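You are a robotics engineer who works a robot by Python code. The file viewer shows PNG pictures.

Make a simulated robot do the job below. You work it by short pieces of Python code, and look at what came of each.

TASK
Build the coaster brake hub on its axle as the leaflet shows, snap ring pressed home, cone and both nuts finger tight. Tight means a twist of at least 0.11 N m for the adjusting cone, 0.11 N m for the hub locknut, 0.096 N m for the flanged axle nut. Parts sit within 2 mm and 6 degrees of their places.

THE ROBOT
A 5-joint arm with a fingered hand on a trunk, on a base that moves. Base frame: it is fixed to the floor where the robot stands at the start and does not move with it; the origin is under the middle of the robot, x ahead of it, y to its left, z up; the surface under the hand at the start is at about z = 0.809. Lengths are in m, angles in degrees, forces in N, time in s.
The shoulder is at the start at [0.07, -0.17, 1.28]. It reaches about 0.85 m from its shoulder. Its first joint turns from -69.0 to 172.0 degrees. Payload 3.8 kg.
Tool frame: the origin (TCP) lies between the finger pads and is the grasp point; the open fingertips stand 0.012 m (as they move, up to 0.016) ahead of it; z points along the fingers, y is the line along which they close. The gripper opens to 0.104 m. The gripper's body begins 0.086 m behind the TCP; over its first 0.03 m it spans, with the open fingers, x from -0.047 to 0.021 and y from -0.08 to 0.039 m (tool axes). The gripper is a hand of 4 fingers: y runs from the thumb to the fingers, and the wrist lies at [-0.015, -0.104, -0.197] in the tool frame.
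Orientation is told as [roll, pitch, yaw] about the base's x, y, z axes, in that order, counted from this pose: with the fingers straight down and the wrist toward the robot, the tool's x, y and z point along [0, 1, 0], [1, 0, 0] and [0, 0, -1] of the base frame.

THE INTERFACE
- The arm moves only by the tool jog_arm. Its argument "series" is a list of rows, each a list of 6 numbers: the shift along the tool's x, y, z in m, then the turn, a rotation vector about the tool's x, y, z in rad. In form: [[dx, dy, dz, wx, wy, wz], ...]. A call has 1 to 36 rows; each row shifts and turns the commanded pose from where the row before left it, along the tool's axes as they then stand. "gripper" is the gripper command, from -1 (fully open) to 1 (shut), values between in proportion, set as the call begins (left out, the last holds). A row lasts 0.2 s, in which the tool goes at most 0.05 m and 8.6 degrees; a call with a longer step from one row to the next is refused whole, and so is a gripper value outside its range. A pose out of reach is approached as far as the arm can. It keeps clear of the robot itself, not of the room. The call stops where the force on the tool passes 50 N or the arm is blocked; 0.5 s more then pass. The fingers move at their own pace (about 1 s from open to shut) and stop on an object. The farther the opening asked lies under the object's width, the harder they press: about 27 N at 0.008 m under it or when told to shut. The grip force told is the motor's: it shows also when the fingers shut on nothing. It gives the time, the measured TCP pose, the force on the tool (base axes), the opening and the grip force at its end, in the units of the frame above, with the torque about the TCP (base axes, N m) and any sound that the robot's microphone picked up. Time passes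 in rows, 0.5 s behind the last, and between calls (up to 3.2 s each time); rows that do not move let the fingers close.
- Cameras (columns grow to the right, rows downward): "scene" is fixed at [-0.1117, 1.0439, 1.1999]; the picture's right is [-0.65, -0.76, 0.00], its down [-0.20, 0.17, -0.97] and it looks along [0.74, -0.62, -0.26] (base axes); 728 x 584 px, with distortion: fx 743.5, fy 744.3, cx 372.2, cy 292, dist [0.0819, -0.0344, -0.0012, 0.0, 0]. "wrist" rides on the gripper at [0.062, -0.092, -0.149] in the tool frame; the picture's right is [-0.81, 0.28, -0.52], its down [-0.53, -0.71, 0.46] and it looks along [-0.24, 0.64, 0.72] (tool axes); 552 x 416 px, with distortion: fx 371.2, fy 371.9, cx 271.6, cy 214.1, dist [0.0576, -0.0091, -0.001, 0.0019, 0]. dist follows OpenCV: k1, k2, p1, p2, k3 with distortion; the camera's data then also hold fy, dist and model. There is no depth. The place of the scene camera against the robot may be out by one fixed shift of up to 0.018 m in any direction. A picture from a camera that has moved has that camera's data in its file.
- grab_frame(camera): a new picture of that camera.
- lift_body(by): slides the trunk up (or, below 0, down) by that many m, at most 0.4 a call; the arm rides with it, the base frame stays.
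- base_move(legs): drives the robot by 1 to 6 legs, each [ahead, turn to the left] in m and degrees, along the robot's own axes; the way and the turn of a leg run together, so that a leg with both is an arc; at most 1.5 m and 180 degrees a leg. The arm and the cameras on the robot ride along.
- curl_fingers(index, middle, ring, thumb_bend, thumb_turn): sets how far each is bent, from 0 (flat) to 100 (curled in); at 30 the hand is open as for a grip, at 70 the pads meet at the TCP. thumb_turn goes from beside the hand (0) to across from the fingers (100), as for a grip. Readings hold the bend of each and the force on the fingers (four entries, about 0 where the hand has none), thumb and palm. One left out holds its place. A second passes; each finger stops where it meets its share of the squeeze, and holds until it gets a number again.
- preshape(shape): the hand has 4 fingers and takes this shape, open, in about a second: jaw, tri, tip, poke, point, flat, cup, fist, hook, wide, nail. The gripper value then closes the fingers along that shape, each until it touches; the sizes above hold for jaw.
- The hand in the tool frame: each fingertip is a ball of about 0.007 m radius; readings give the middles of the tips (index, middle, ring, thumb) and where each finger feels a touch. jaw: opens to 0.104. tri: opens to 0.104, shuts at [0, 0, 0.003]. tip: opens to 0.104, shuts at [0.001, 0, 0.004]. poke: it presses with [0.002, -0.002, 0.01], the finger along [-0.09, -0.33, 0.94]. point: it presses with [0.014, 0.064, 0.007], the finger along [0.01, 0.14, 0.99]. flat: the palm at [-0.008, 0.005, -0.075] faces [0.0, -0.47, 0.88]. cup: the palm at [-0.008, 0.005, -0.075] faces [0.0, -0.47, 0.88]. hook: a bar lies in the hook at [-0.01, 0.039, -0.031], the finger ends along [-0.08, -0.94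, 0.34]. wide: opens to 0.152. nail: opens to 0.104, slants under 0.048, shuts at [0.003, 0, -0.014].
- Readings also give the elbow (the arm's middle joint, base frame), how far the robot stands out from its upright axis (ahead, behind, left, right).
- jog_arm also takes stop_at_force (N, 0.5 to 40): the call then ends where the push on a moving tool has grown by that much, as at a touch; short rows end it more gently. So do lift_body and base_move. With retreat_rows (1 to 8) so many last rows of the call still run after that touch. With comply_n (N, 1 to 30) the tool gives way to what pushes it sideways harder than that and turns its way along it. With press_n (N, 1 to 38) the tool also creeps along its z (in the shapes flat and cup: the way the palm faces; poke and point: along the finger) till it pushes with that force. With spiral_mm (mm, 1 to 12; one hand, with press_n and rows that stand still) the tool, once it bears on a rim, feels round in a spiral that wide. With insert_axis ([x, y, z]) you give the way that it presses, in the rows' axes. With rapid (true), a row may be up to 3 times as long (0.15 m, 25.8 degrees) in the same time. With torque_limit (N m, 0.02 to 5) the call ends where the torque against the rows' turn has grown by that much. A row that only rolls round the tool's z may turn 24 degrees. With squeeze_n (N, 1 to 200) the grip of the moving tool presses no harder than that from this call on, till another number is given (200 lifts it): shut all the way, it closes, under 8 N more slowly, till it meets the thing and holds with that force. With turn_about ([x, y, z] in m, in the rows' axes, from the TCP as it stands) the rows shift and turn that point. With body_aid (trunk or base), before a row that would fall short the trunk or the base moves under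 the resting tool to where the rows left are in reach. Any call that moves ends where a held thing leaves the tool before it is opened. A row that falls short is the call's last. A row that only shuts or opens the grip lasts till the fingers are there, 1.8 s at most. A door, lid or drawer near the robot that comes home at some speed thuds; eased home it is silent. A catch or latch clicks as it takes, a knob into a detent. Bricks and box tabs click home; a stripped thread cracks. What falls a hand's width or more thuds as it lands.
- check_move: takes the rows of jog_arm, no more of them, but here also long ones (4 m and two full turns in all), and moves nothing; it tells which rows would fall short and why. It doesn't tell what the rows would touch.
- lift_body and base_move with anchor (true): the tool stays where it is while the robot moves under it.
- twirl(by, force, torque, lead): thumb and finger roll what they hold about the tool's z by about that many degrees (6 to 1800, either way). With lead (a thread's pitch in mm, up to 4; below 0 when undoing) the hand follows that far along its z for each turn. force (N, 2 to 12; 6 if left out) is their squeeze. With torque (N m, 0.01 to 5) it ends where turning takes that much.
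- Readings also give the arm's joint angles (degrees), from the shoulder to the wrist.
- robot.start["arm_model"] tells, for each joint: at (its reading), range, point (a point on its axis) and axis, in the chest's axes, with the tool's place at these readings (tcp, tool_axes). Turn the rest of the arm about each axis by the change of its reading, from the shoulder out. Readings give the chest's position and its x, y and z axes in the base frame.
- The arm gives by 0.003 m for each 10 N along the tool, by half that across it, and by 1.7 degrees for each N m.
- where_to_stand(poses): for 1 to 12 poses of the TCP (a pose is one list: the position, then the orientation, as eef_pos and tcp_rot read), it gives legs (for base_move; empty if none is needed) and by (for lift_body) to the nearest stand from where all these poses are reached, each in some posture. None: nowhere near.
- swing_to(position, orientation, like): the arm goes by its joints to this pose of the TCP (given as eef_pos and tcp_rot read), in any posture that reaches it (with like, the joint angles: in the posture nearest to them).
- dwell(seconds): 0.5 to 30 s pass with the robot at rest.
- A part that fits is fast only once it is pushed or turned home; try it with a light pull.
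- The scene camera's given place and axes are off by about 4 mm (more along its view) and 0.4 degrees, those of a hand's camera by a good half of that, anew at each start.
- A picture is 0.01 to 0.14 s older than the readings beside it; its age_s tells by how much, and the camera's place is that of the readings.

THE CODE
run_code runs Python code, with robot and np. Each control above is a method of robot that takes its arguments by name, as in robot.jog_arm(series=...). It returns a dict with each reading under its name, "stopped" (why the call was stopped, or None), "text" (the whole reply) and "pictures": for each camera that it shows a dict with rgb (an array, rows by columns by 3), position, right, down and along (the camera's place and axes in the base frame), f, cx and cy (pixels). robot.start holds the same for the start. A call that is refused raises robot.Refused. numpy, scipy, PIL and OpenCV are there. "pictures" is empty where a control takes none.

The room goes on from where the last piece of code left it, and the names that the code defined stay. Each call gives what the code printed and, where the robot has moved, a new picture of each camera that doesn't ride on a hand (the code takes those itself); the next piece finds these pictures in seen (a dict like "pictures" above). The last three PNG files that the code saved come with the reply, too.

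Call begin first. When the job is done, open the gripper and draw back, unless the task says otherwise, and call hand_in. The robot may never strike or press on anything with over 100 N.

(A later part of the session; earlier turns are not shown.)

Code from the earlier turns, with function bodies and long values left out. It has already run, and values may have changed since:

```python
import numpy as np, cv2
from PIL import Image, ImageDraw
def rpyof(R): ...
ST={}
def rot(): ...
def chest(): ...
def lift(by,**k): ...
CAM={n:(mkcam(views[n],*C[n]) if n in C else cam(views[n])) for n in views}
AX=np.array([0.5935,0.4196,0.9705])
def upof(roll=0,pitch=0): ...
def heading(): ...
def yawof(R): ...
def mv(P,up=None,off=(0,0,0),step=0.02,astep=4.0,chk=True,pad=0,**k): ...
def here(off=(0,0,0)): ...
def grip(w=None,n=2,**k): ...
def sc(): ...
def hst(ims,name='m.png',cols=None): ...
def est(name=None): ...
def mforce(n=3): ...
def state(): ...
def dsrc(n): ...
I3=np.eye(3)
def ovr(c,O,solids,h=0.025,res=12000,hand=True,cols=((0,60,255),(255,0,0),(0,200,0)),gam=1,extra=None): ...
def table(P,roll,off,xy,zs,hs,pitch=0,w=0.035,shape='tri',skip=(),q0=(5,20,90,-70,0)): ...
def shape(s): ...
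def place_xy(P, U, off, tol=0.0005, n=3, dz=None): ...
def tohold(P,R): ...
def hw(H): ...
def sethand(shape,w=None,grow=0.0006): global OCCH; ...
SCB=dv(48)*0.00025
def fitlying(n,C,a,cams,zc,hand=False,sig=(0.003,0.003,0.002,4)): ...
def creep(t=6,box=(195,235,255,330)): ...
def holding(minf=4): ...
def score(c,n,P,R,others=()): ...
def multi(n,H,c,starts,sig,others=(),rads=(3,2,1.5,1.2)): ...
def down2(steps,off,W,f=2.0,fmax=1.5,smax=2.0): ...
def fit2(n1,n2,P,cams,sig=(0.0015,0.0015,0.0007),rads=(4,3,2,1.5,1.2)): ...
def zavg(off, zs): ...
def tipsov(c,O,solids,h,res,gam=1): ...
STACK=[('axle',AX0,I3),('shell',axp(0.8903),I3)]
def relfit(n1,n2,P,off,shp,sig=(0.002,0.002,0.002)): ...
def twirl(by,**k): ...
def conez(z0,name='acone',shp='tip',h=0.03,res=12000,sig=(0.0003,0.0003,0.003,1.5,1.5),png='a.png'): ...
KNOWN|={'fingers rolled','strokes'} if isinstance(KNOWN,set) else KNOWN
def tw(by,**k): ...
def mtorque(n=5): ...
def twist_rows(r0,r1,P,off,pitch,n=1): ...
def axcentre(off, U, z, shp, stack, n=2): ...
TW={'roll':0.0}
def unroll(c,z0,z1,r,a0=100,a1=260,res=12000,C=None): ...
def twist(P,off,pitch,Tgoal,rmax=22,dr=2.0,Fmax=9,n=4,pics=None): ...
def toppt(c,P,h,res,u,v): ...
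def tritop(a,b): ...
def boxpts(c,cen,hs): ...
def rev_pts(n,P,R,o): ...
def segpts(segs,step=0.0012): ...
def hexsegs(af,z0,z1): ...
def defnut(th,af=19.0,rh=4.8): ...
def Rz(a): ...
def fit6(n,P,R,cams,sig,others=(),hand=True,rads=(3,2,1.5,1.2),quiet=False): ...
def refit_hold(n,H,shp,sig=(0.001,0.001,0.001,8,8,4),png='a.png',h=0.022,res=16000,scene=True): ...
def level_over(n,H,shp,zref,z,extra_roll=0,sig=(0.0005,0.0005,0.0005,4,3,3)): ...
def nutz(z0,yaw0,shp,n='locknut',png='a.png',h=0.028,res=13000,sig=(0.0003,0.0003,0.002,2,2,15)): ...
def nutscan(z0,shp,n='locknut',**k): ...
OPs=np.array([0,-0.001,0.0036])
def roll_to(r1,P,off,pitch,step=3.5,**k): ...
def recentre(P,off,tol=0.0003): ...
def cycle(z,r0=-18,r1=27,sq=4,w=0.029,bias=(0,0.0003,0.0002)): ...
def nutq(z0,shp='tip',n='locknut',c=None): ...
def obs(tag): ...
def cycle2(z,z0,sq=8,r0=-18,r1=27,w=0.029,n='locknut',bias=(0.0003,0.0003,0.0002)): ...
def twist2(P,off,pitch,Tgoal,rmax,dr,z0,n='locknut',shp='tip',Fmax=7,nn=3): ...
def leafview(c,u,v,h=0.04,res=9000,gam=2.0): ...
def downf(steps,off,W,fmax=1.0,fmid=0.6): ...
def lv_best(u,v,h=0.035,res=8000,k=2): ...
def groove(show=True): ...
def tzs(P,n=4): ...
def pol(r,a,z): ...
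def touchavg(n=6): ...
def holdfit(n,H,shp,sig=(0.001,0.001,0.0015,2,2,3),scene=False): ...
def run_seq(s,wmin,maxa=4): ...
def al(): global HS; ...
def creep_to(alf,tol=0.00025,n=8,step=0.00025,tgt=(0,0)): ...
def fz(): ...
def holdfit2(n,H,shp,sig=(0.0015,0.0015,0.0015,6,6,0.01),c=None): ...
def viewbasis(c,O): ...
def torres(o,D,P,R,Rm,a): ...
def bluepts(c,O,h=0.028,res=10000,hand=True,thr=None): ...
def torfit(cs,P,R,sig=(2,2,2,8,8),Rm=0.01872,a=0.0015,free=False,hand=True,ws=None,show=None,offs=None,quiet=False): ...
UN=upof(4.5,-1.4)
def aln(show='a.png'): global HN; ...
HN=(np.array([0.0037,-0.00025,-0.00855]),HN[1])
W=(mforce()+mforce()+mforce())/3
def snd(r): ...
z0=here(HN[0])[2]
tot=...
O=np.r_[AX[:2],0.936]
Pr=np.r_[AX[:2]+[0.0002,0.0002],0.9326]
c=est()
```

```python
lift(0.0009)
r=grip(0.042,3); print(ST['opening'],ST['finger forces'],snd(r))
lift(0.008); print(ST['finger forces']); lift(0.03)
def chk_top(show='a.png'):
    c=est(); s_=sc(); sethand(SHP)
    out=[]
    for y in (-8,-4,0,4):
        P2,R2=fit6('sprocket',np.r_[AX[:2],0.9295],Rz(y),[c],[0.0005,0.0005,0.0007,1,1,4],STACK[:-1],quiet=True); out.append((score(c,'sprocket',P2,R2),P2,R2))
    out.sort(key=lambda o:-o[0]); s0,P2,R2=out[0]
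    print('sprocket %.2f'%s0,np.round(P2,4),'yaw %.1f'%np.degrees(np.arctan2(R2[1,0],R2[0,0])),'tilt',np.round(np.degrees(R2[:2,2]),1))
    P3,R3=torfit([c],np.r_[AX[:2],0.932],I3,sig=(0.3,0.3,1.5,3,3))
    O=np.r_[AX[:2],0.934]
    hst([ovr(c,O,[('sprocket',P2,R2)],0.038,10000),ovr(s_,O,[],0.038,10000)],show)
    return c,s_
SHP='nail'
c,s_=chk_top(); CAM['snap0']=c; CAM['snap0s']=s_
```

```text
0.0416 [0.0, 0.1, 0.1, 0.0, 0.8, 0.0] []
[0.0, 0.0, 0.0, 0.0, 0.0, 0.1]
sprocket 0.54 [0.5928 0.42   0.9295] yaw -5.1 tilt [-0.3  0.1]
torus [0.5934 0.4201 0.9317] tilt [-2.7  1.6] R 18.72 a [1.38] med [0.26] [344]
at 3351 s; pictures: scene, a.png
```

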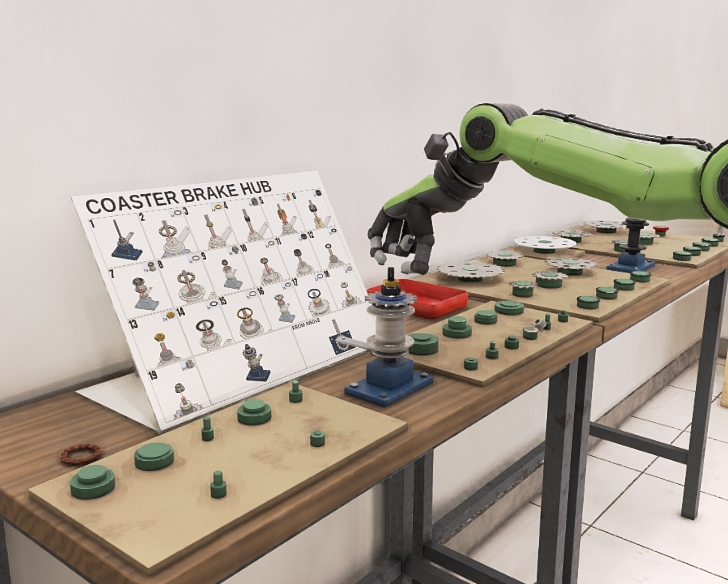

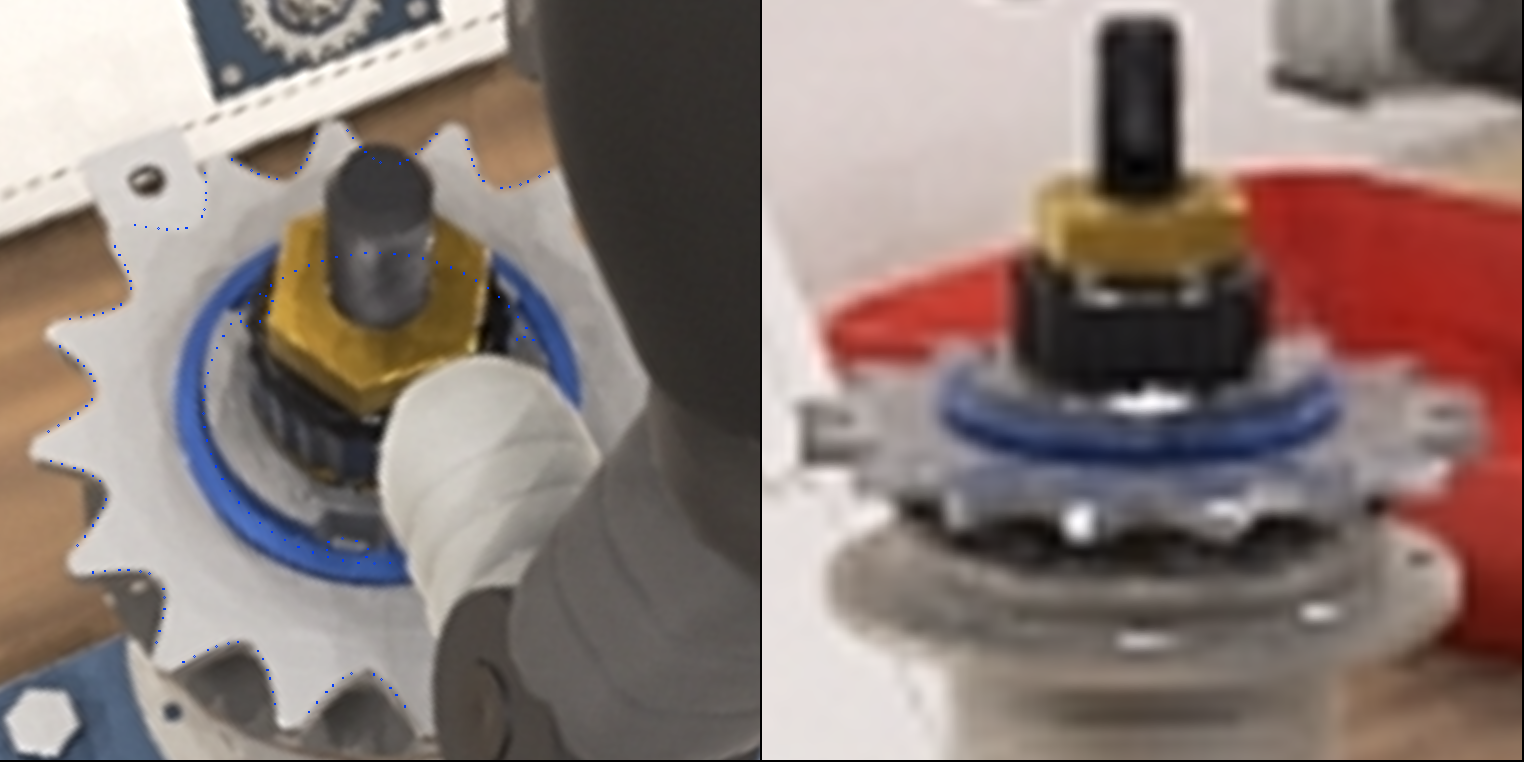

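```python
u1=unroll(c,0.930,0.939,0.0172,120,200,20000); Image.fromarray(u1).save('b.png'); print(u1.shape)
OB=np.array([0.0032,-0.0005,-0.0068])
grip(0.034,2)
Pb=np.r_[AX[:2],0.9343]
for roll in (6,10,12):
    table(Pb,roll,OB,state()[1],[1.40],[heading()],pitch=-1.4,w=0.034,shape='nail',skip=('hub2','hub5','hub6','hub'))
UN=upof(10,-1.4); est()
mv(np.r_[AX[:2],0.968],UN,OB,1); place_xy(np.r_[AX[:2],0.968],UN,OB)
W=(mforce()+mforce())/2
ok=downf([0.012,0.008,0.005,0.003],OB,W)
recentre(np.r_[AX[:2],0.940],OB); c=est(); print(here(OB),ST['fingertips'])
hst([tipsov(c,O,[],0.035,10000),tipsov(sc(),O,[],0.035,10000)],'a.png')
```

```text
(180, 481, 3)
z 1.40 h 12 psi 7 [14.0, -2.0, 90.0, -65.0, 6.0] m 21 (0.058, 'wrist-axle') [(-0.7, 'middle0', 'hub4'), (-0.7, 'middle1', 'hub4')]
z 1.40 h 12 psi 2 [13.0, -2.0, 90.0, -64.0, 13.0] m 21 (0.059, 'wrist-axle') [(-0.4, 'middle0', 'hub4'), (-0.4, 'middle1', 'hub4')]
z 1.40 h 12 psi -1 [13.0, -2.0, 91.0, -64.0, 16.0] m 21 (0.06, 'wrist-axle') [(-0.1, 'middle0', 'hub4'), (-0.1, 'middle1', 'hub4')]
[0.5942 0.4204 0.9559] [ 0.18 -0.17 -0.18] [0.0, 0.0, 0.1, 0.0, 0.1, 0.1] 
[0.5938 0.4201 0.9471] [ 0.36 -0.17 -0.08] [0.0, 0.0, 0.0, 0.0, 0.1, 0.0] 
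[0.5951 0.4194 0.9422] [0.02 0.03 0.18] [0.1, 0.1, 0.0, 0.0, 0.0, 0.1] 
[0.594  0.4192 0.9383] [ 0.1  -0.01  0.34] [0.0, 0.0, 0.1, 0.0, 0.0, 0.1] 
[0.5934 0.419  0.9394] [[0.0024, 0.0236, -0.0131], [-0.0083, -0.0035, -0.0466], [-0.0251, -0.0068, -0.0555], [0.0019, -0.0252, -0.0152]]
at 3363 s; pictures: scene, b.png, a.png
```

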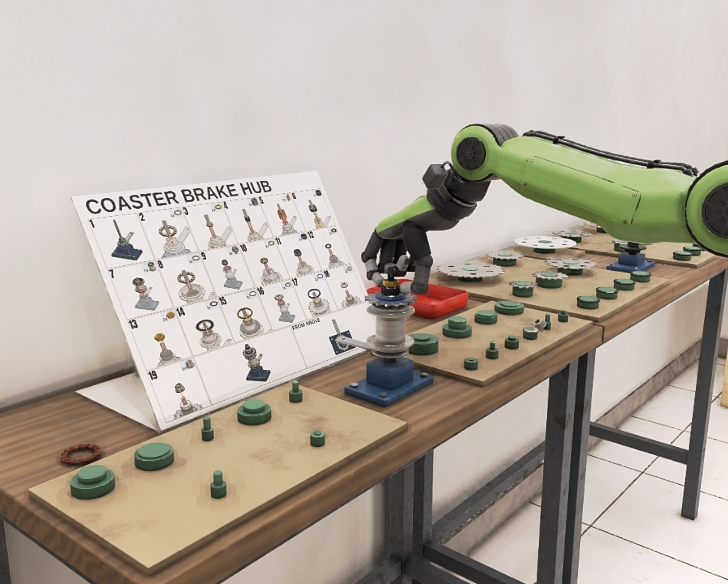

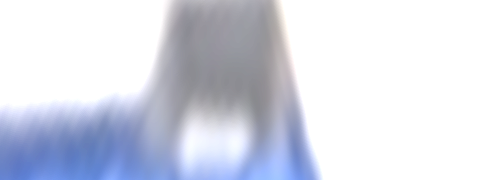

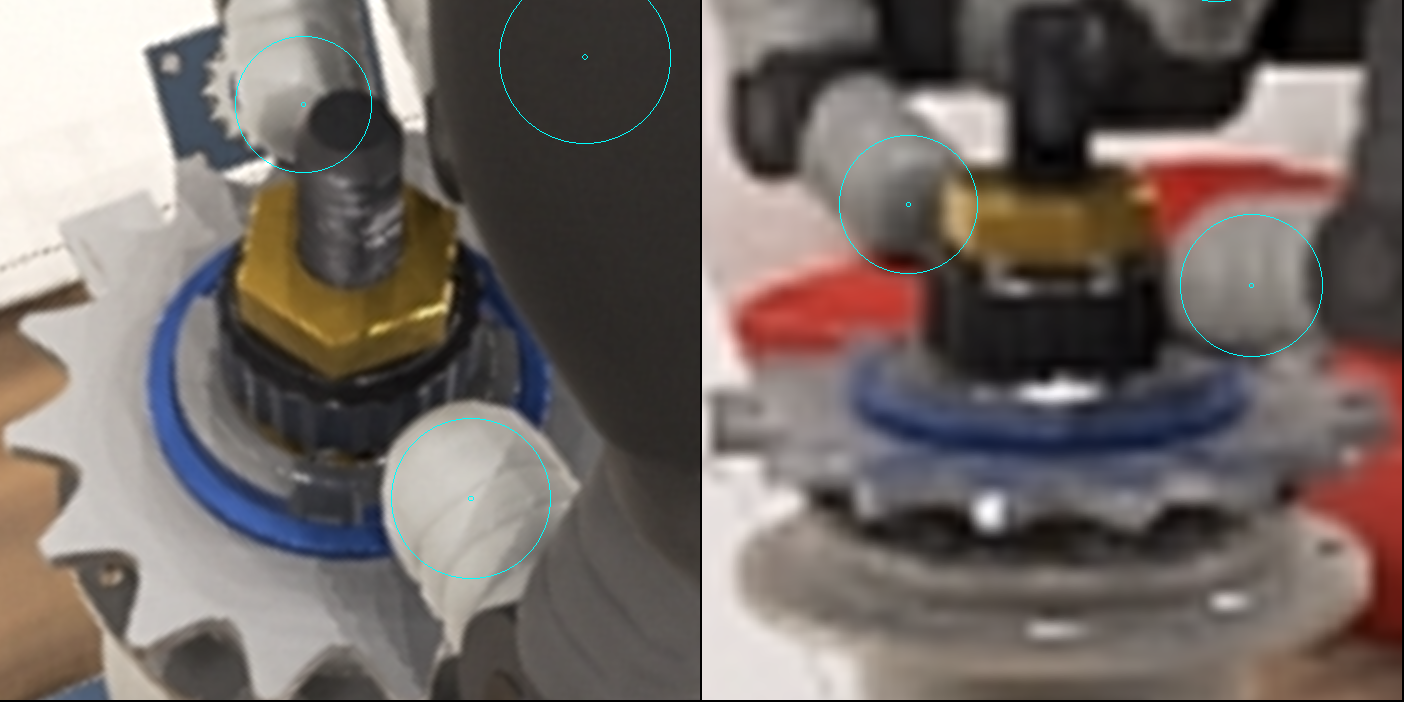

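```python
W=(mforce()+mforce()+mforce())/3
z0=here(OB)[2]; tot=0
for d in [0.002,0.0015,0.001,0.0006]:
    r=lift(-d); tot+=d; F=mforce()-W; print(round(z0-tot,4),np.round(F,2),ST['finger forces'],ST.get('touch'))
    if F[2]>0.9 or ST['finger forces'][1]>0.5: break
c=est(); print(here(OB))
r=grip(None,5,squeeze_n=2.5); print(ST['opening'],ST['finger forces'],mforce()-W,snd(r))
touchavg(4)
c=est(); print(here(OB))
hst([tipsov(c,O,[],0.035,10000),tipsov(sc(),O,[],0.035,10000)],'a.png')
```

```text
0.9363 [ 0.29 -0.19 -0.34] [0.0, 0.0, 0.0, 0.0, 0.1, 0.0] None
0.9348 [ 0.15  0.14 -0.15] [0.1, 0.1, 0.0, 0.0, 0.0, 0.1] None
0.9338 [ 0.19 -0.05  0.25] [0.0, 0.1, 0.0, 0.1, 0.0, 0.1] None
0.9332 [ 0.04 -0.16 -0.25] [0.0, 0.2, 0.1, 0.1, 0.0, 0.1] None
[0.5936 0.4191 0.9349]
0.0228 [3.2, 0.1, 0.1, 0.0, 0.5, 0.0] [ 2.5733 -0.2133  1.3333] []
touch [[1.9, 12.1, -12.3], [nan, nan, nan], [nan, nan, nan], [-1.1, -15.0, -9.8]] tips [[2.6, 16.6, -13.7], [-9.6, -3.7, -52.0], [2.0, -21.1, -15.2]] f [3.3 0.  0.  0.  0.6 0. ] op 0.0228
[0.5941 0.419  0.9344]
at 3375 s; pictures: scene, a.png
```

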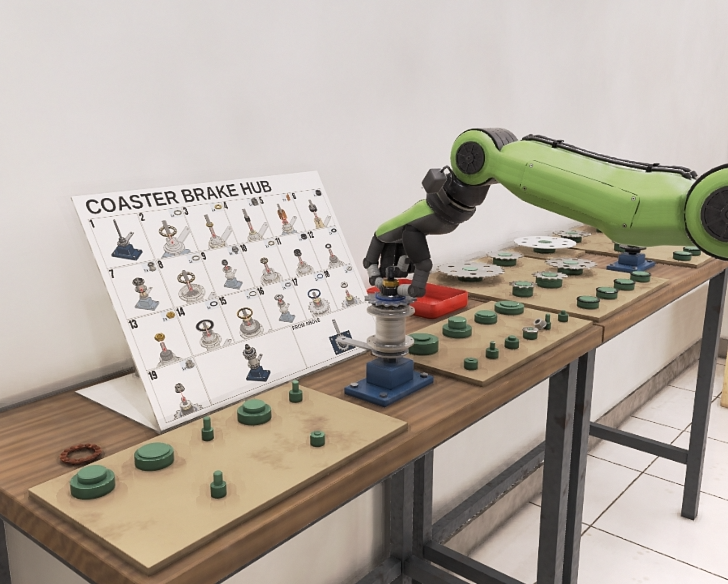

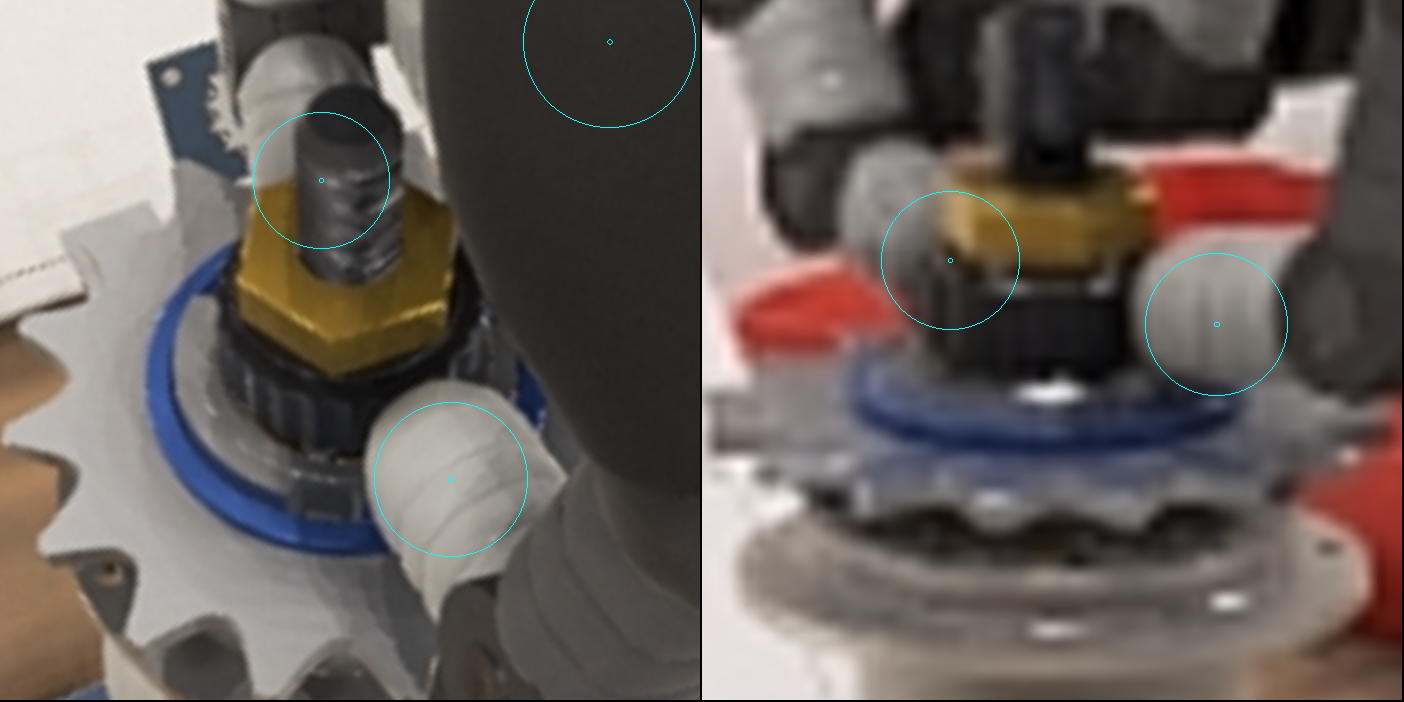

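```python
grip(0.032,3); print(ST['opening'],ST['finger forces'],ST['fingertips'])
est(); z0=here(OB)[2]; tot=0
for d in [0.0007]*7:
    r=lift(-d); tot+=d; F=mforce()-W; print(round(z0-tot,4),np.round(F,2),ST['finger forces'],ST.get('touch'),snd(r))
    if F[2]>1.2 or ST['finger forces'][1]>0.8: break
c=est(); print(here(OB))
hst([tipsov(c,O,[],0.035,10000),tipsov(sc(),O,[],0.035,10000)],'a.png')
```

```text
0.0322 [0.0, 1.2, 0.0, 0.0, 0.0, 0.1] [[0.0022, 0.0226, -0.014], [-0.0095, -0.0032, -0.0473], [-0.0251, -0.007, -0.0555], [0.0022, -0.0252, -0.0153]]
0.9336 [ 0.08 -2.04  0.57] [0.1, 1.7, 0.1, 0.1, 0.0, 0.0] [None, [-0.0036, 0.0008, -0.0262], None, None] []
[0.5932 0.419  0.9346]
at 3378 s; pictures: scene, a.png
```

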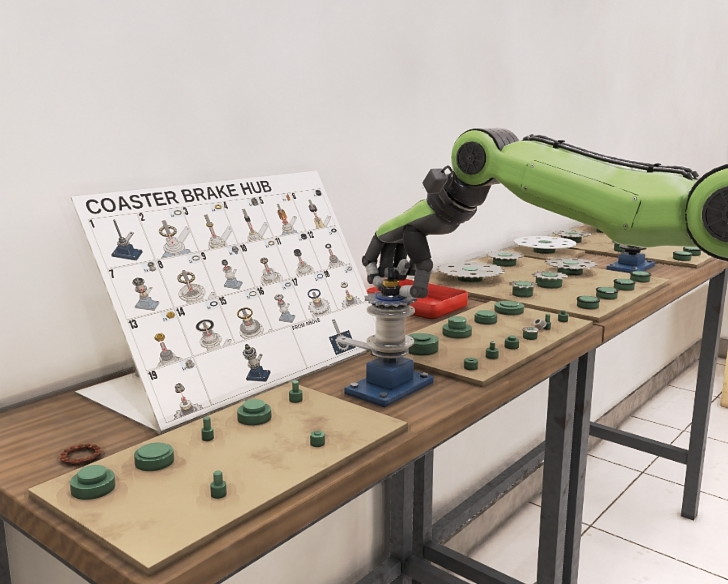

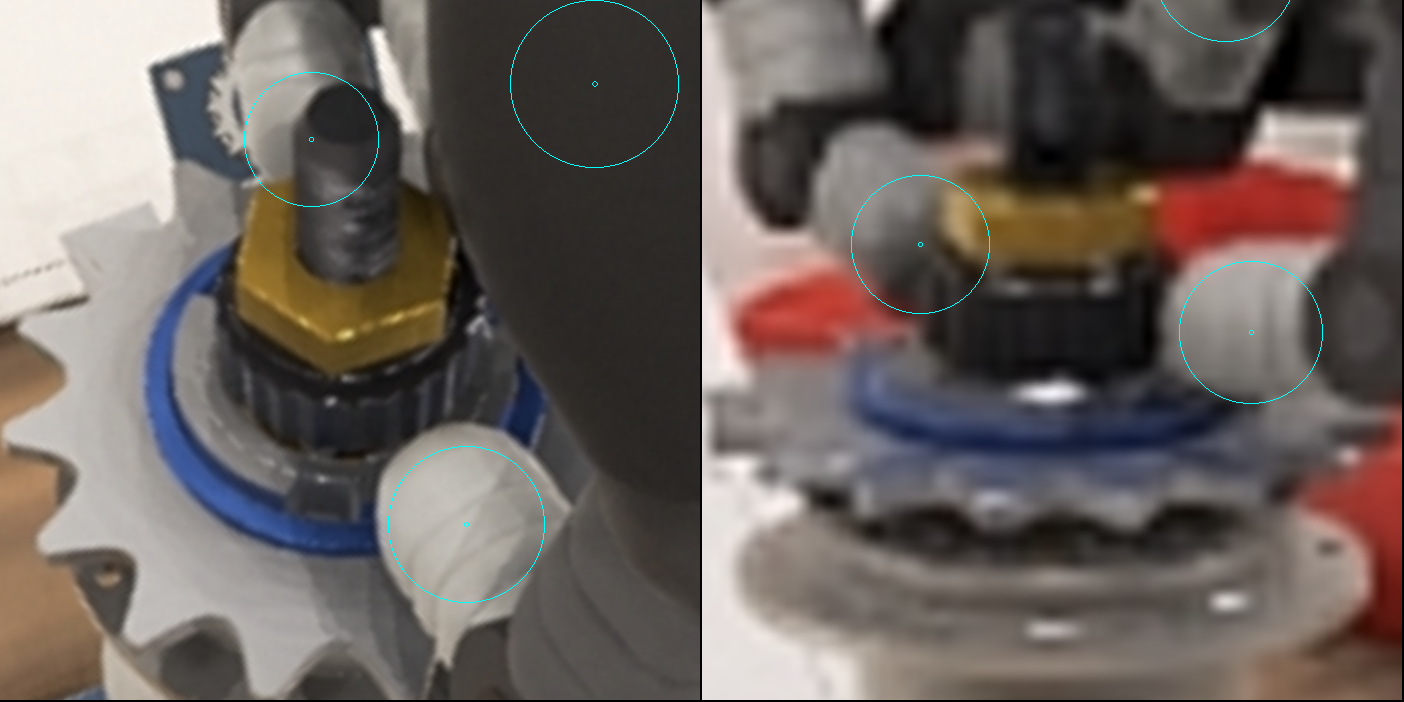

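```python
r=lift(0.004); print(ST['finger forces'])
print(dsrc('upd')); print(r.keys()); print(KNOWN if len(str(KNOWN))<1500 else str(KNOWN)[:1500])
```

```text
[0.1, 0.0, 0.1, 0.1, 0.0, 0.1]
upd : ST =>k; touch k ? sound k ? hear k ? mean k ? k ; =>k; =>k; ST k ; r items () =>('k', 'v'); k pictures bool(!=) ? k KNOWN ? touch k bool(==) ? mean k ? k startswith stopped () ? print NEW ('k', 'v') () ; v ST k ; r get stopped () ? print STOPPED: r stopped [] None 110 () ; show ? print r text [] () ; r ret ; =>k;
None
dict_keys(['stopped', 'text', 'time', 'eef_pos', 'tcp_rot', 'ft_force', 'ft_torque', 'opening', 'grip_force', 'shape', 'bend', 'finger forces', 'fingertips', 'joint angles', 'elbow', 'trunk travel left (down, up)', 'robot x, y, heading', 'stands out', 'chest position', 'chest axes', 'stops so far', 'pictures'])
{'stopped in row 17', 'text', 'stopped in row 26', 'stopped in row 39', 'shape', 'stopped in row 1', 'stopped in row 6', 'trunk travel left (down, up)', 'time', 'fingertips', 'opening', 'chest position', 'stopped in row 11', 'ft_force', 'stopped in row 4', 'stopped in row 10', 'stopped in row 15', 'robot x, y, heading', 'stopped in row 21', 'stopped in row 31', 'stopped in row 32', 'stopped in row 19', 'stopped in row 13', 'fingers rolled', 'stopped in row 12', 'grip_force', 'stopped', 'stopped in row 18', 'x', 'stopped in row 22', 'stopped in row 28', 'stopped in row 24', 'joint angles', 'stopped in row 25', 'bend', 'arm_model', "joints allow a turn about the tool's z of", 'stopped in row 0', 'stopped in row 37', 'stopped in row 16', 'stops so far', 'stopped in row 3', 'stopped in row 36', 'chest axes', 'elbow', 'stopped in row 30', 'stopped in row 23', 'stopped in row 35', 'stopped in row 34', 'stopped in row 14', 'stopped in row 27', 'stopped in row 33',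 'eef_pos', 'tcp_rot', 'stands out', 'stopped in row 9', 'stopped in row 38', 'stopped in row 2', 'stopped in row 8', 'finger forces', 'ft_torque', 'pictures', 'strokes', 'stopped in row 29', 'stopped in row 7', 'stopped in row 20', 'stopped in row 5'}
at 3378 s; pictures: scene
```

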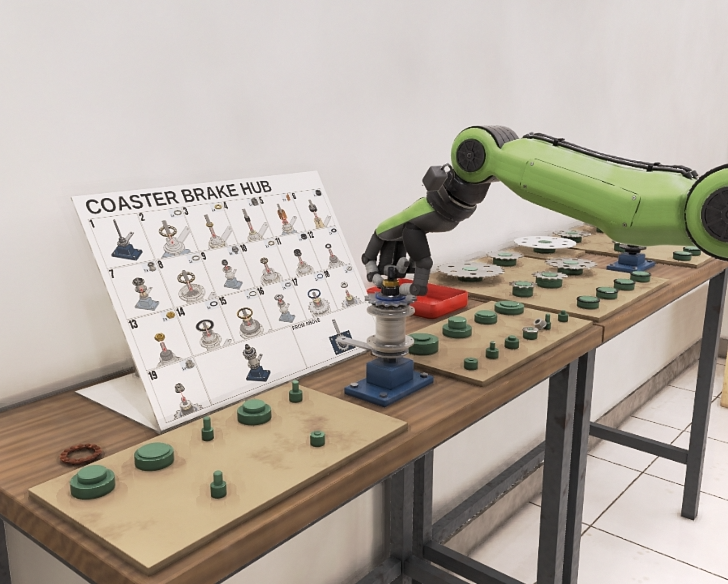

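```python
OB=np.array([0.0036,-0.0007,-0.0068])
for roll in (14,16,18,20):
    table(np.r_[AX[:2],0.933],roll,OB,state()[1],[1.40],[heading()],pitch=-1.4,w=0.032,shape='nail',skip=('hub2','hub5','hub6','hub','hub3'))
TW['roll']=10; est()
roll_to(18,np.r_[AX[:2],0.939],OB,-1.4,step=2)
recentre(np.r_[AX[:2],0.939],OB); est(); print(here(OB),yawof(rot()))
W=(mforce()+mforce()+mforce())/3
z0=here(OB)[2]; tot=0
for d in [0.002,0.001]+[0.0007]*8:
    r=lift(-d); tot+=d; F=mforce()-W; print(round(z0-tot,4),np.round(F,2),ST['finger forces'],ST.get('touch'))
    if F[2]>1.2 or ST['finger forces'][1]>0.8: break
c=est(); print(here(OB))
hst([tipsov(c,O,[],0.035,10000),tipsov(sc(),O,[],0.035,10000)],'a.png')
```

```text
z 1.40 h 12 psi -3 [12.0, -1.0, 91.0, -63.0, 20.0] m 22 (0.059, 'wrist-axle') [(0.1, 'middle0', 'hub4'), (0.1, 'middle1', 'hub4')]
z 1.40 h 12 psi -6 [12.0, -1.0, 91.0, -62.0, 23.0] m 22 (0.06, 'wrist-axle') [(0.6, 'middle0', 'hub4'), (0.6, 'middle1', 'hub4')]
z 1.40 h 12 psi -8 [11.0, -1.0, 92.0, -61.0, 26.0] m 22 (0.061, 'wrist-axle') [(1.3, 'middle0', 'hub4'), (1.3, 'middle1', 'hub4')]
z 1.40 h 12 psi -10 [10.0, -1.0, 92.0, -60.0, 29.0] m 22 (0.061, 'wrist-axle') [(1.9, 'middle0', 'hub4'), (1.9, 'middle1', 'hub4')]
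[0.5926 0.419  0.9381] -7.9
0.9372 [0.16 0.34 0.16] [0.0, 0.0, 0.0, 0.0, 0.0, 0.1] None
0.9362 [ 0.05 -0.34 -0.04] [0.1, 0.1, 0.0, 0.0, 0.1, 0.0] None
0.9355 [-0.07  0.25 -0.06] [0.1, 0.0, 0.0, 0.0, 0.0, 0.0] None
0.9348 [-0.02  0.16 -0.06] [0.0, 0.0, 0.0, 0.0, 0.4, 0.0] [None, None, None, [-0.0021, -0.0197, -0.0073]]
0.9341 [0.17 0.1  0.43] [0.1, 0.1, 0.1, 0.0, 1.2, 0.0] [None, None, None, [-0.0022, -0.0192, -0.0065]]
0.9334 [-0.02 -0.19  2.52] [0.1, 0.0, 0.0, 0.1, 2.5, 0.0] [None, None, None, [-0.0016, -0.0189, -0.008]]
[0.5927 0.419  0.9331]
at 3390 s; pictures: scene, a.png
```

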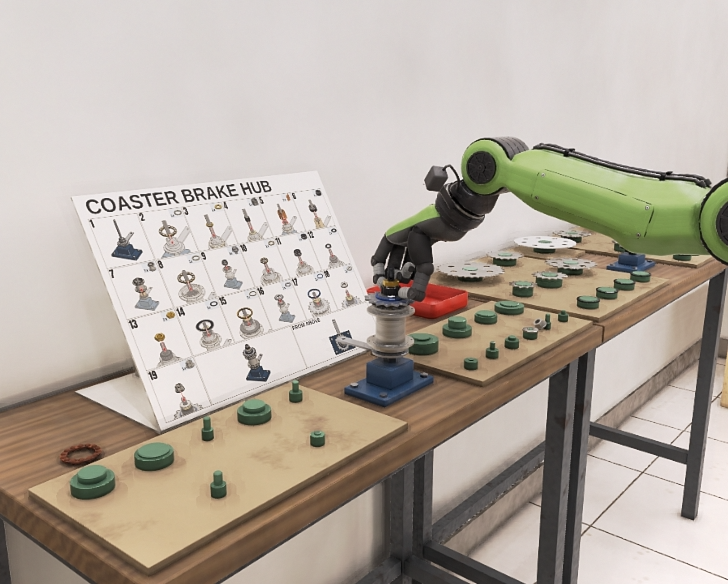

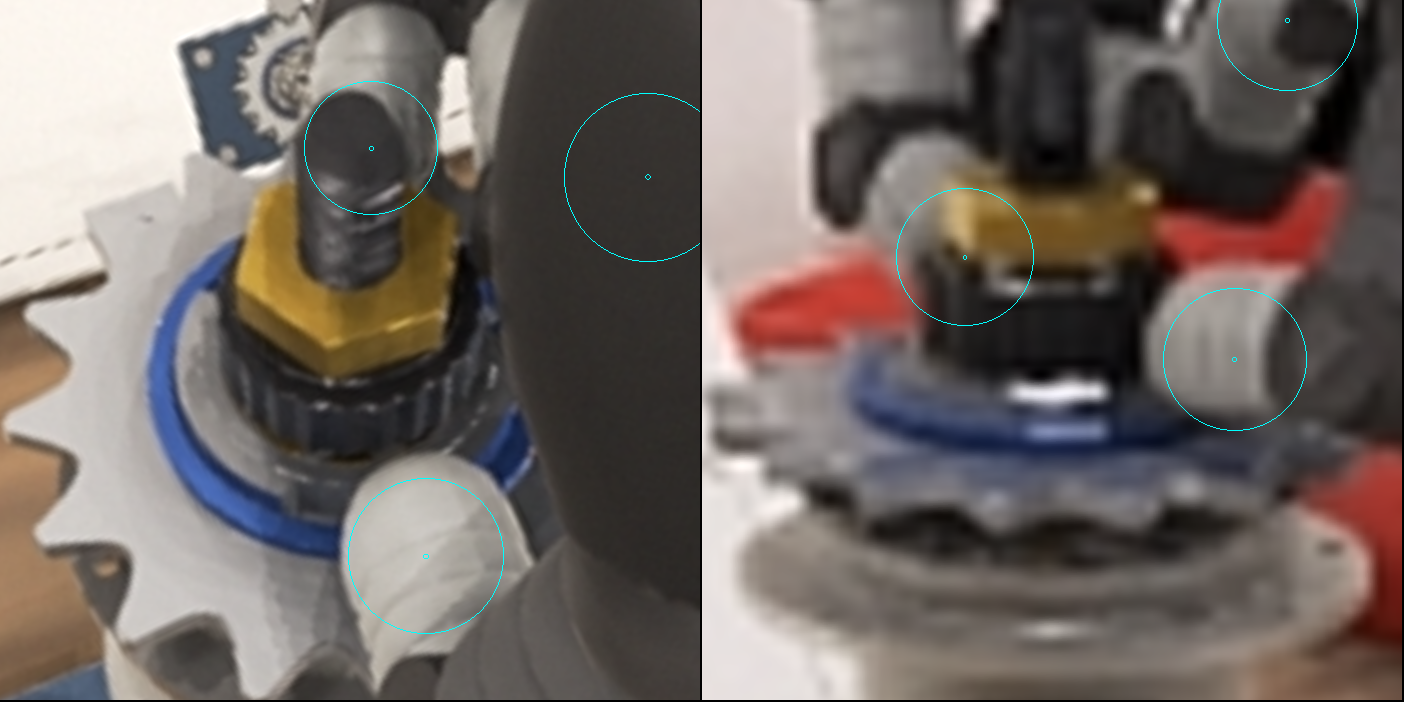

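```python
lift(0.003)
est(); UN=upof(18,0.6)
mv(np.r_[AX[:2],0.937],UN,OB,1,chk=False); recentre(np.r_[AX[:2]+[0.0002,0.0002],0.937],OB); est(); print(here(OB),rpyof(rot()))
W=(mforce()+mforce()+mforce())/3
z0=here(OB)[2]; tot=0
for d in [0.001]+[0.0007]*8:
    r=lift(-d); tot+=d; F=mforce()-W; print(round(z0-tot,4),np.round(F,2),ST['finger forces'],ST.get('touch'))
    if F[2]>3 or ST['finger forces'][1]>0.8: break
c=est(); print(here(OB)); touchavg(3)
hst([tipsov(c,O,[],0.035,10000),tipsov(sc(),O,[],0.035,10000)],'a.png')
```

```text
[0.5947 0.4196 0.9377] [17.9  0.6 -8.8]
0.9363 [-0.   -0.04 -0.01] [0.0, 0.0, 0.0, 0.0, 0.1, 0.0] None
0.9356 [0.13 0.48 0.42] [0.0, 0.0, 0.1, 0.0, 0.0, 0.0] None
0.9349 [ 0.1  -0.02  0.07] [0.0, 0.0, 0.0, 0.1, 0.0, 0.0] None
0.9342 [0.15 0.12 0.02] [0.0, 0.0, 0.1, 0.0, 0.1, 0.1] None
0.9335 [-0.27  0.19  0.18] [0.1, 0.0, 0.0, 0.1, 0.0, 0.1] None
0.9328 [-0.21  0.65  0.25] [0.0, 0.0, 0.0, 0.1, 0.0, 0.0] None
0.9321 [ 0.15  0.7  -0.16] [0.1, 0.0, 0.1, 0.0, 0.0, 0.0] None
0.9314 [-0.34  0.    2.26] [0.0, 0.1, 0.1, 0.0, 2.1, 0.0] [None, None, None, [-0.0019, -0.0198, -0.0072]]
0.9307 [-0.39  0.33  3.51] [0.1, 0.0, 0.0, 0.1, 3.7, 0.0] [None, None, None, [-0.0009, -0.021, -0.0081]]
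[0.5938 0.4195 0.9325]
NEW heard snap
touch [[nan, nan, nan], [nan, nan, nan], [nan, nan, nan], [-1.8, -20.0, -8.0]] tips [[1.9, 24.2, -13.7], [-8.4, -4.8, -47.2], [2.2, -25.2, -15.3]] f [0.  0.  0.  0.  4.5 0. ] op 0.0327
at 3407 s; pictures: scene, a.png
```

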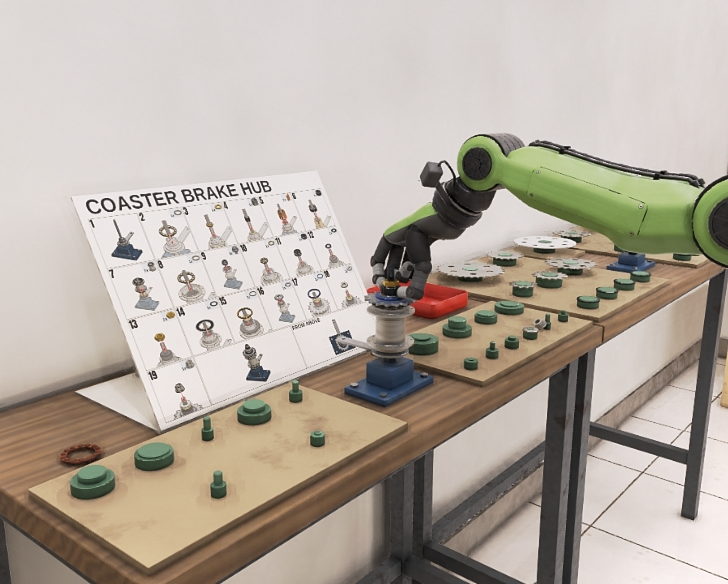

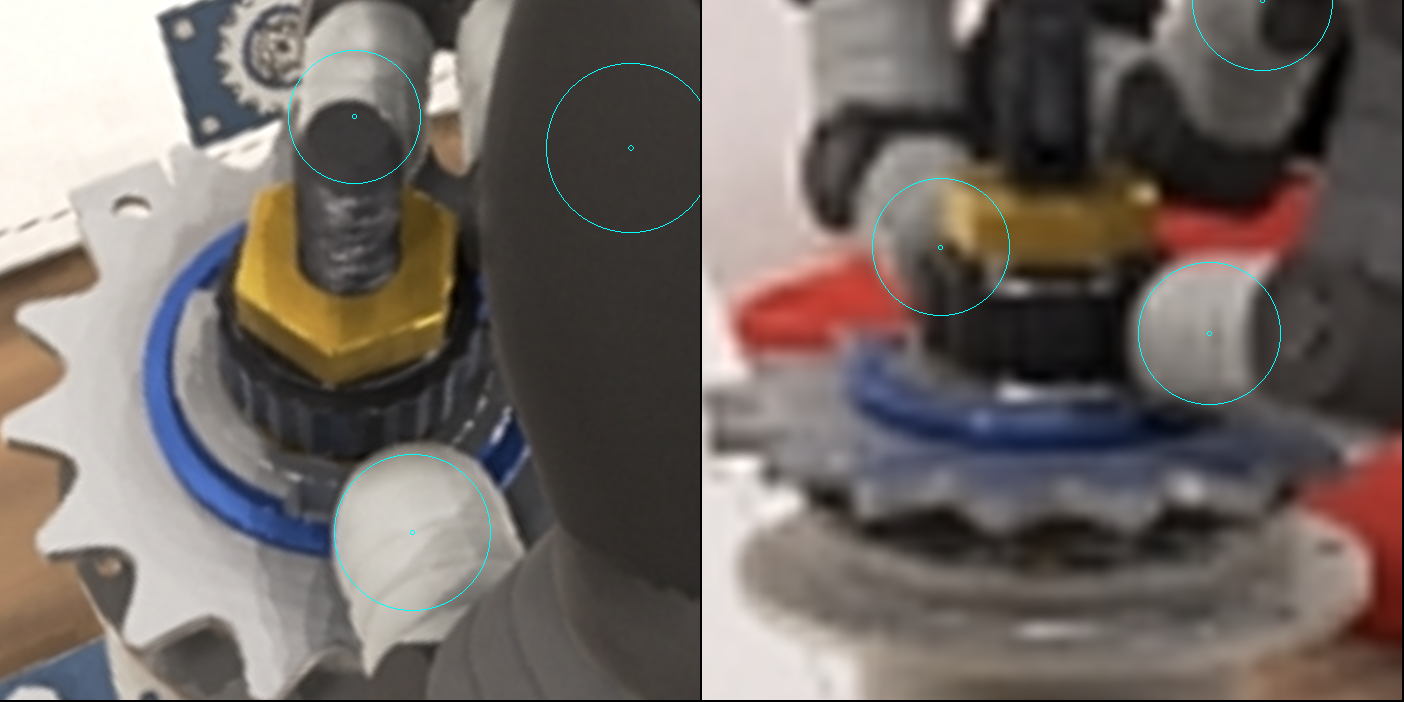

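```python
lift(0.004); print(ST['finger forces']); lift(0.034)
c,s_=chk_top()
O=np.r_[AX[:2],0.930]
hst([ovr(CAM['snap0s'],O,[],0.04,11000),ovr(s_,O,[],0.04,11000)],'b.png')
```

```text
[0.0, 0.0, 0.0, 0.1, 0.1, 0.0]
sprocket 0.53 [0.5935 0.4202 0.93  ] yaw -4.4 tilt [-0.3  0.2]
torus [0.5935 0.4202 0.9336] tilt [-1.7  1. ] R 18.72 a [1.4] med [0.27] [374]
at 3409 s; pictures: scene, a.png, b.png
```

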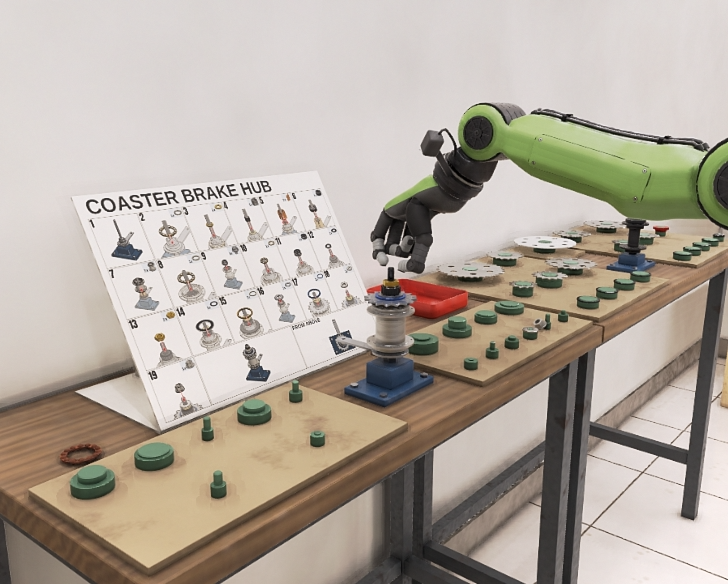

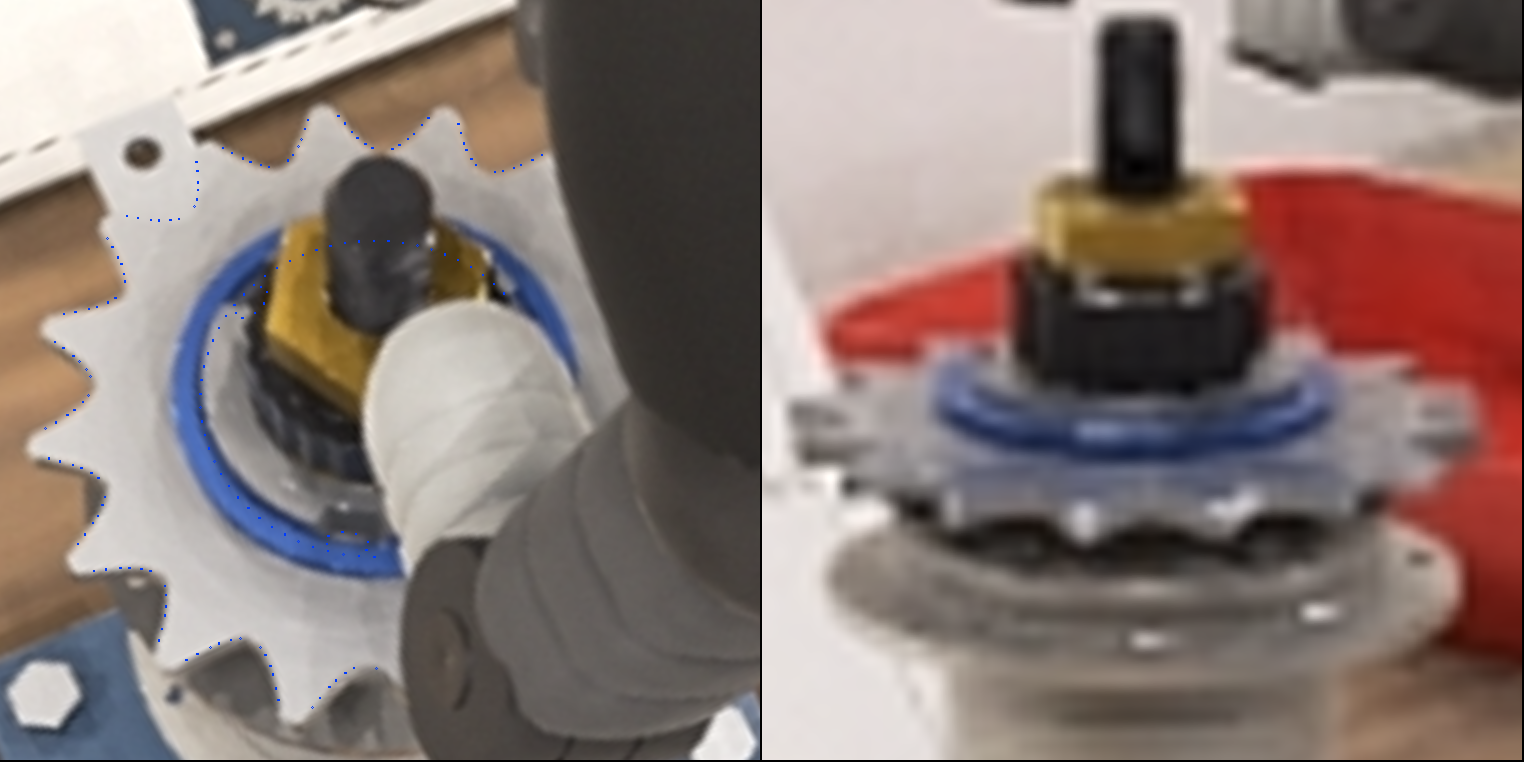

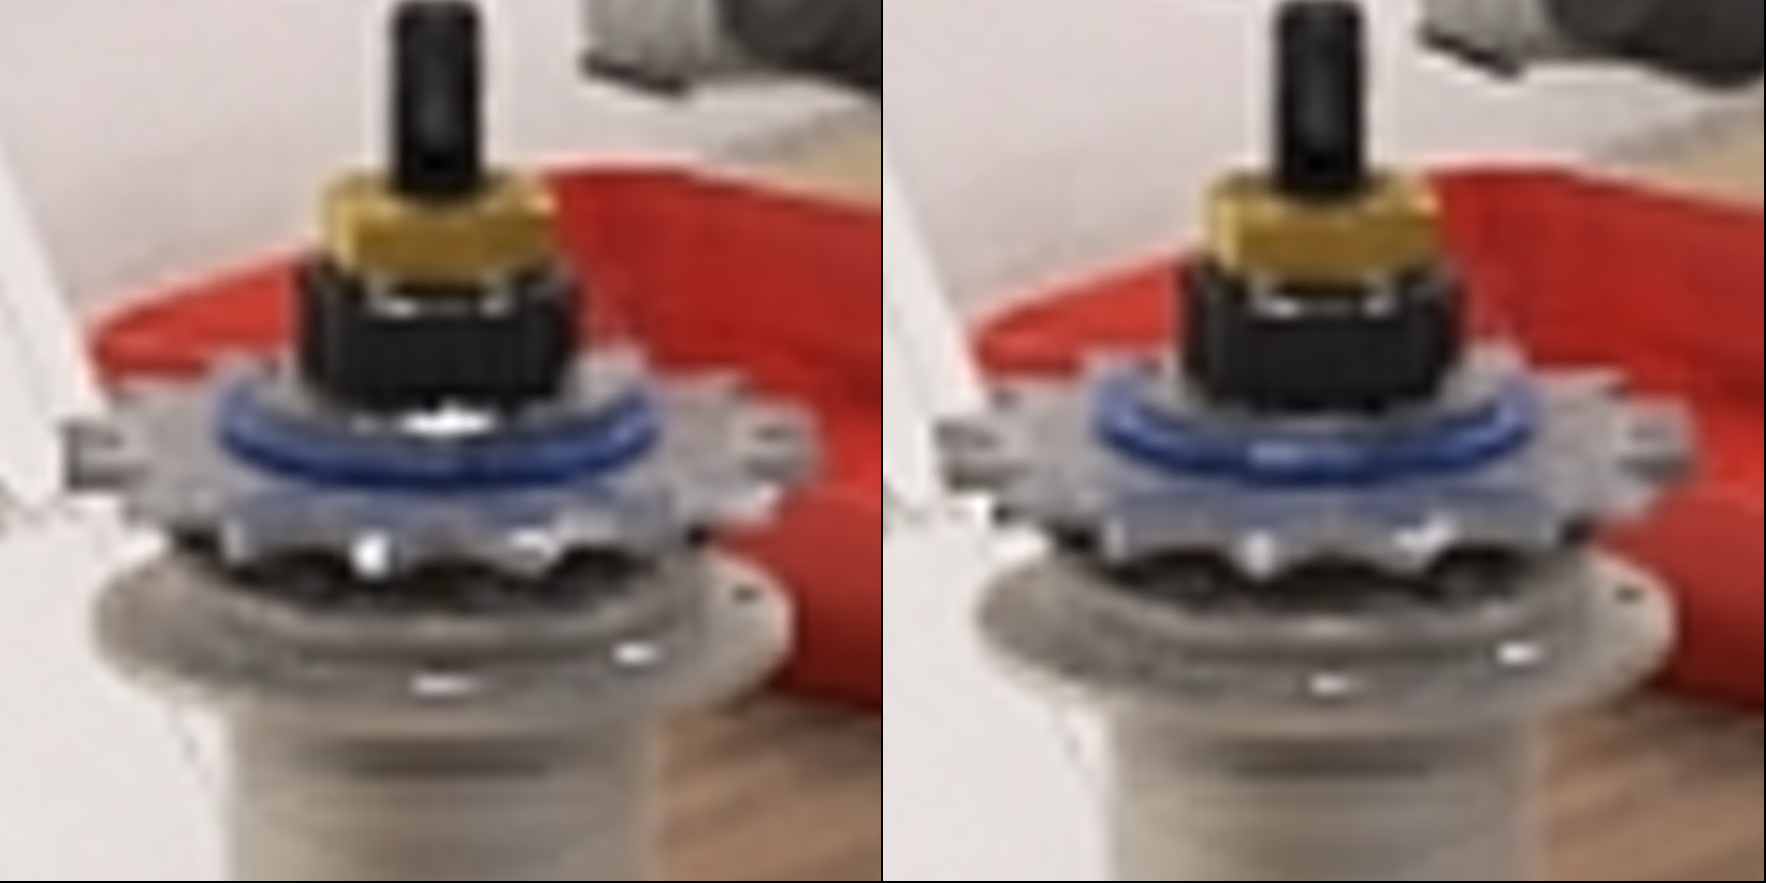

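```python
lift(0.03); est(); print(here(OB),chest()[0][2])
shape('tip'); grip(0.082,4); SHP='tip'; print(ST['fingertips'],here(OPs))
OSp=np.array([0.0,-0.001,0.0032]); Psp=np.r_[AX[:2],0.9290]
for roll in (13,9):
    table(Psp,roll,OSp,state()[1],[1.41],[heading()],pitch=-0.8,w=0.065,shape='tip',skip=('hub6',))
U=upof(13,-0.8); est()
mv(np.r_[AX[:2],0.985],U,OSp,1); place_xy(np.r_[AX[:2],0.985],U,OSp)
W=(mforce()+mforce())/2
ok=downf([0.025,0.015,0.008],OSp,W)
est(); d=here(OSp)[2]-Psp[2]; ok=downf([d],OSp,W)
recentre(Psp,OSp); c=est(); print(here(OSp),yawof(rot()))
hst([tipsov(c,O,[],0.06,6000),tipsov(sc(),O,[],0.06,6000)],'a.png')
```

```text
[0.5942 0.4192 0.9986] 1.4639
[[0.0, 0.0484, 0.0031], [-0.0084, -0.0048, -0.0472], [-0.0251, -0.007, -0.0555], [0.0005, -0.0484, 0.0026]] [0.5935 0.4184 0.988 ]
z 1.41 h 12 psi -2 [13.0, -2.0, 90.0, -63.0, 18.0] m 21 (0.063, 'wrist-axle') [(3.1, 'middle0', 'hub4'), (3.1, 'middle1', 'hub4')]
z 1.41 h 12 psi 3 [14.0, -2.0, 89.0, -64.0, 12.0] m 21 (0.062, 'wrist-axle') [(2.3, 'middle0', 'axle'), (2.3, 'middle1', 'axle')]
[0.5937 0.4207 0.9597] [-0.2  -0.14  0.1 ] [0.1, 0.1, 0.0, 0.0, 0.0, 0.1] 
[0.5945 0.4205 0.945 ] [ 0.48  0.44 -0.37] [0.1, 0.0, 0.0, 0.0, 0.0, 0.0] 
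[0.5947 0.4203 0.9375] [ 0.34  0.24 -0.27] [0.0, 0.1, 0.0, 0.0, 0.0, 0.0] 
[0.5944 0.4196 0.9278] [ 0.6   0.22 -0.24] [0.0, 0.0, 0.0, 0.1, 0.1, 0.0] 
[0.5938 0.4196 0.9289] -1.9999999999999996
at 3425 s; pictures: scene, a.png
```

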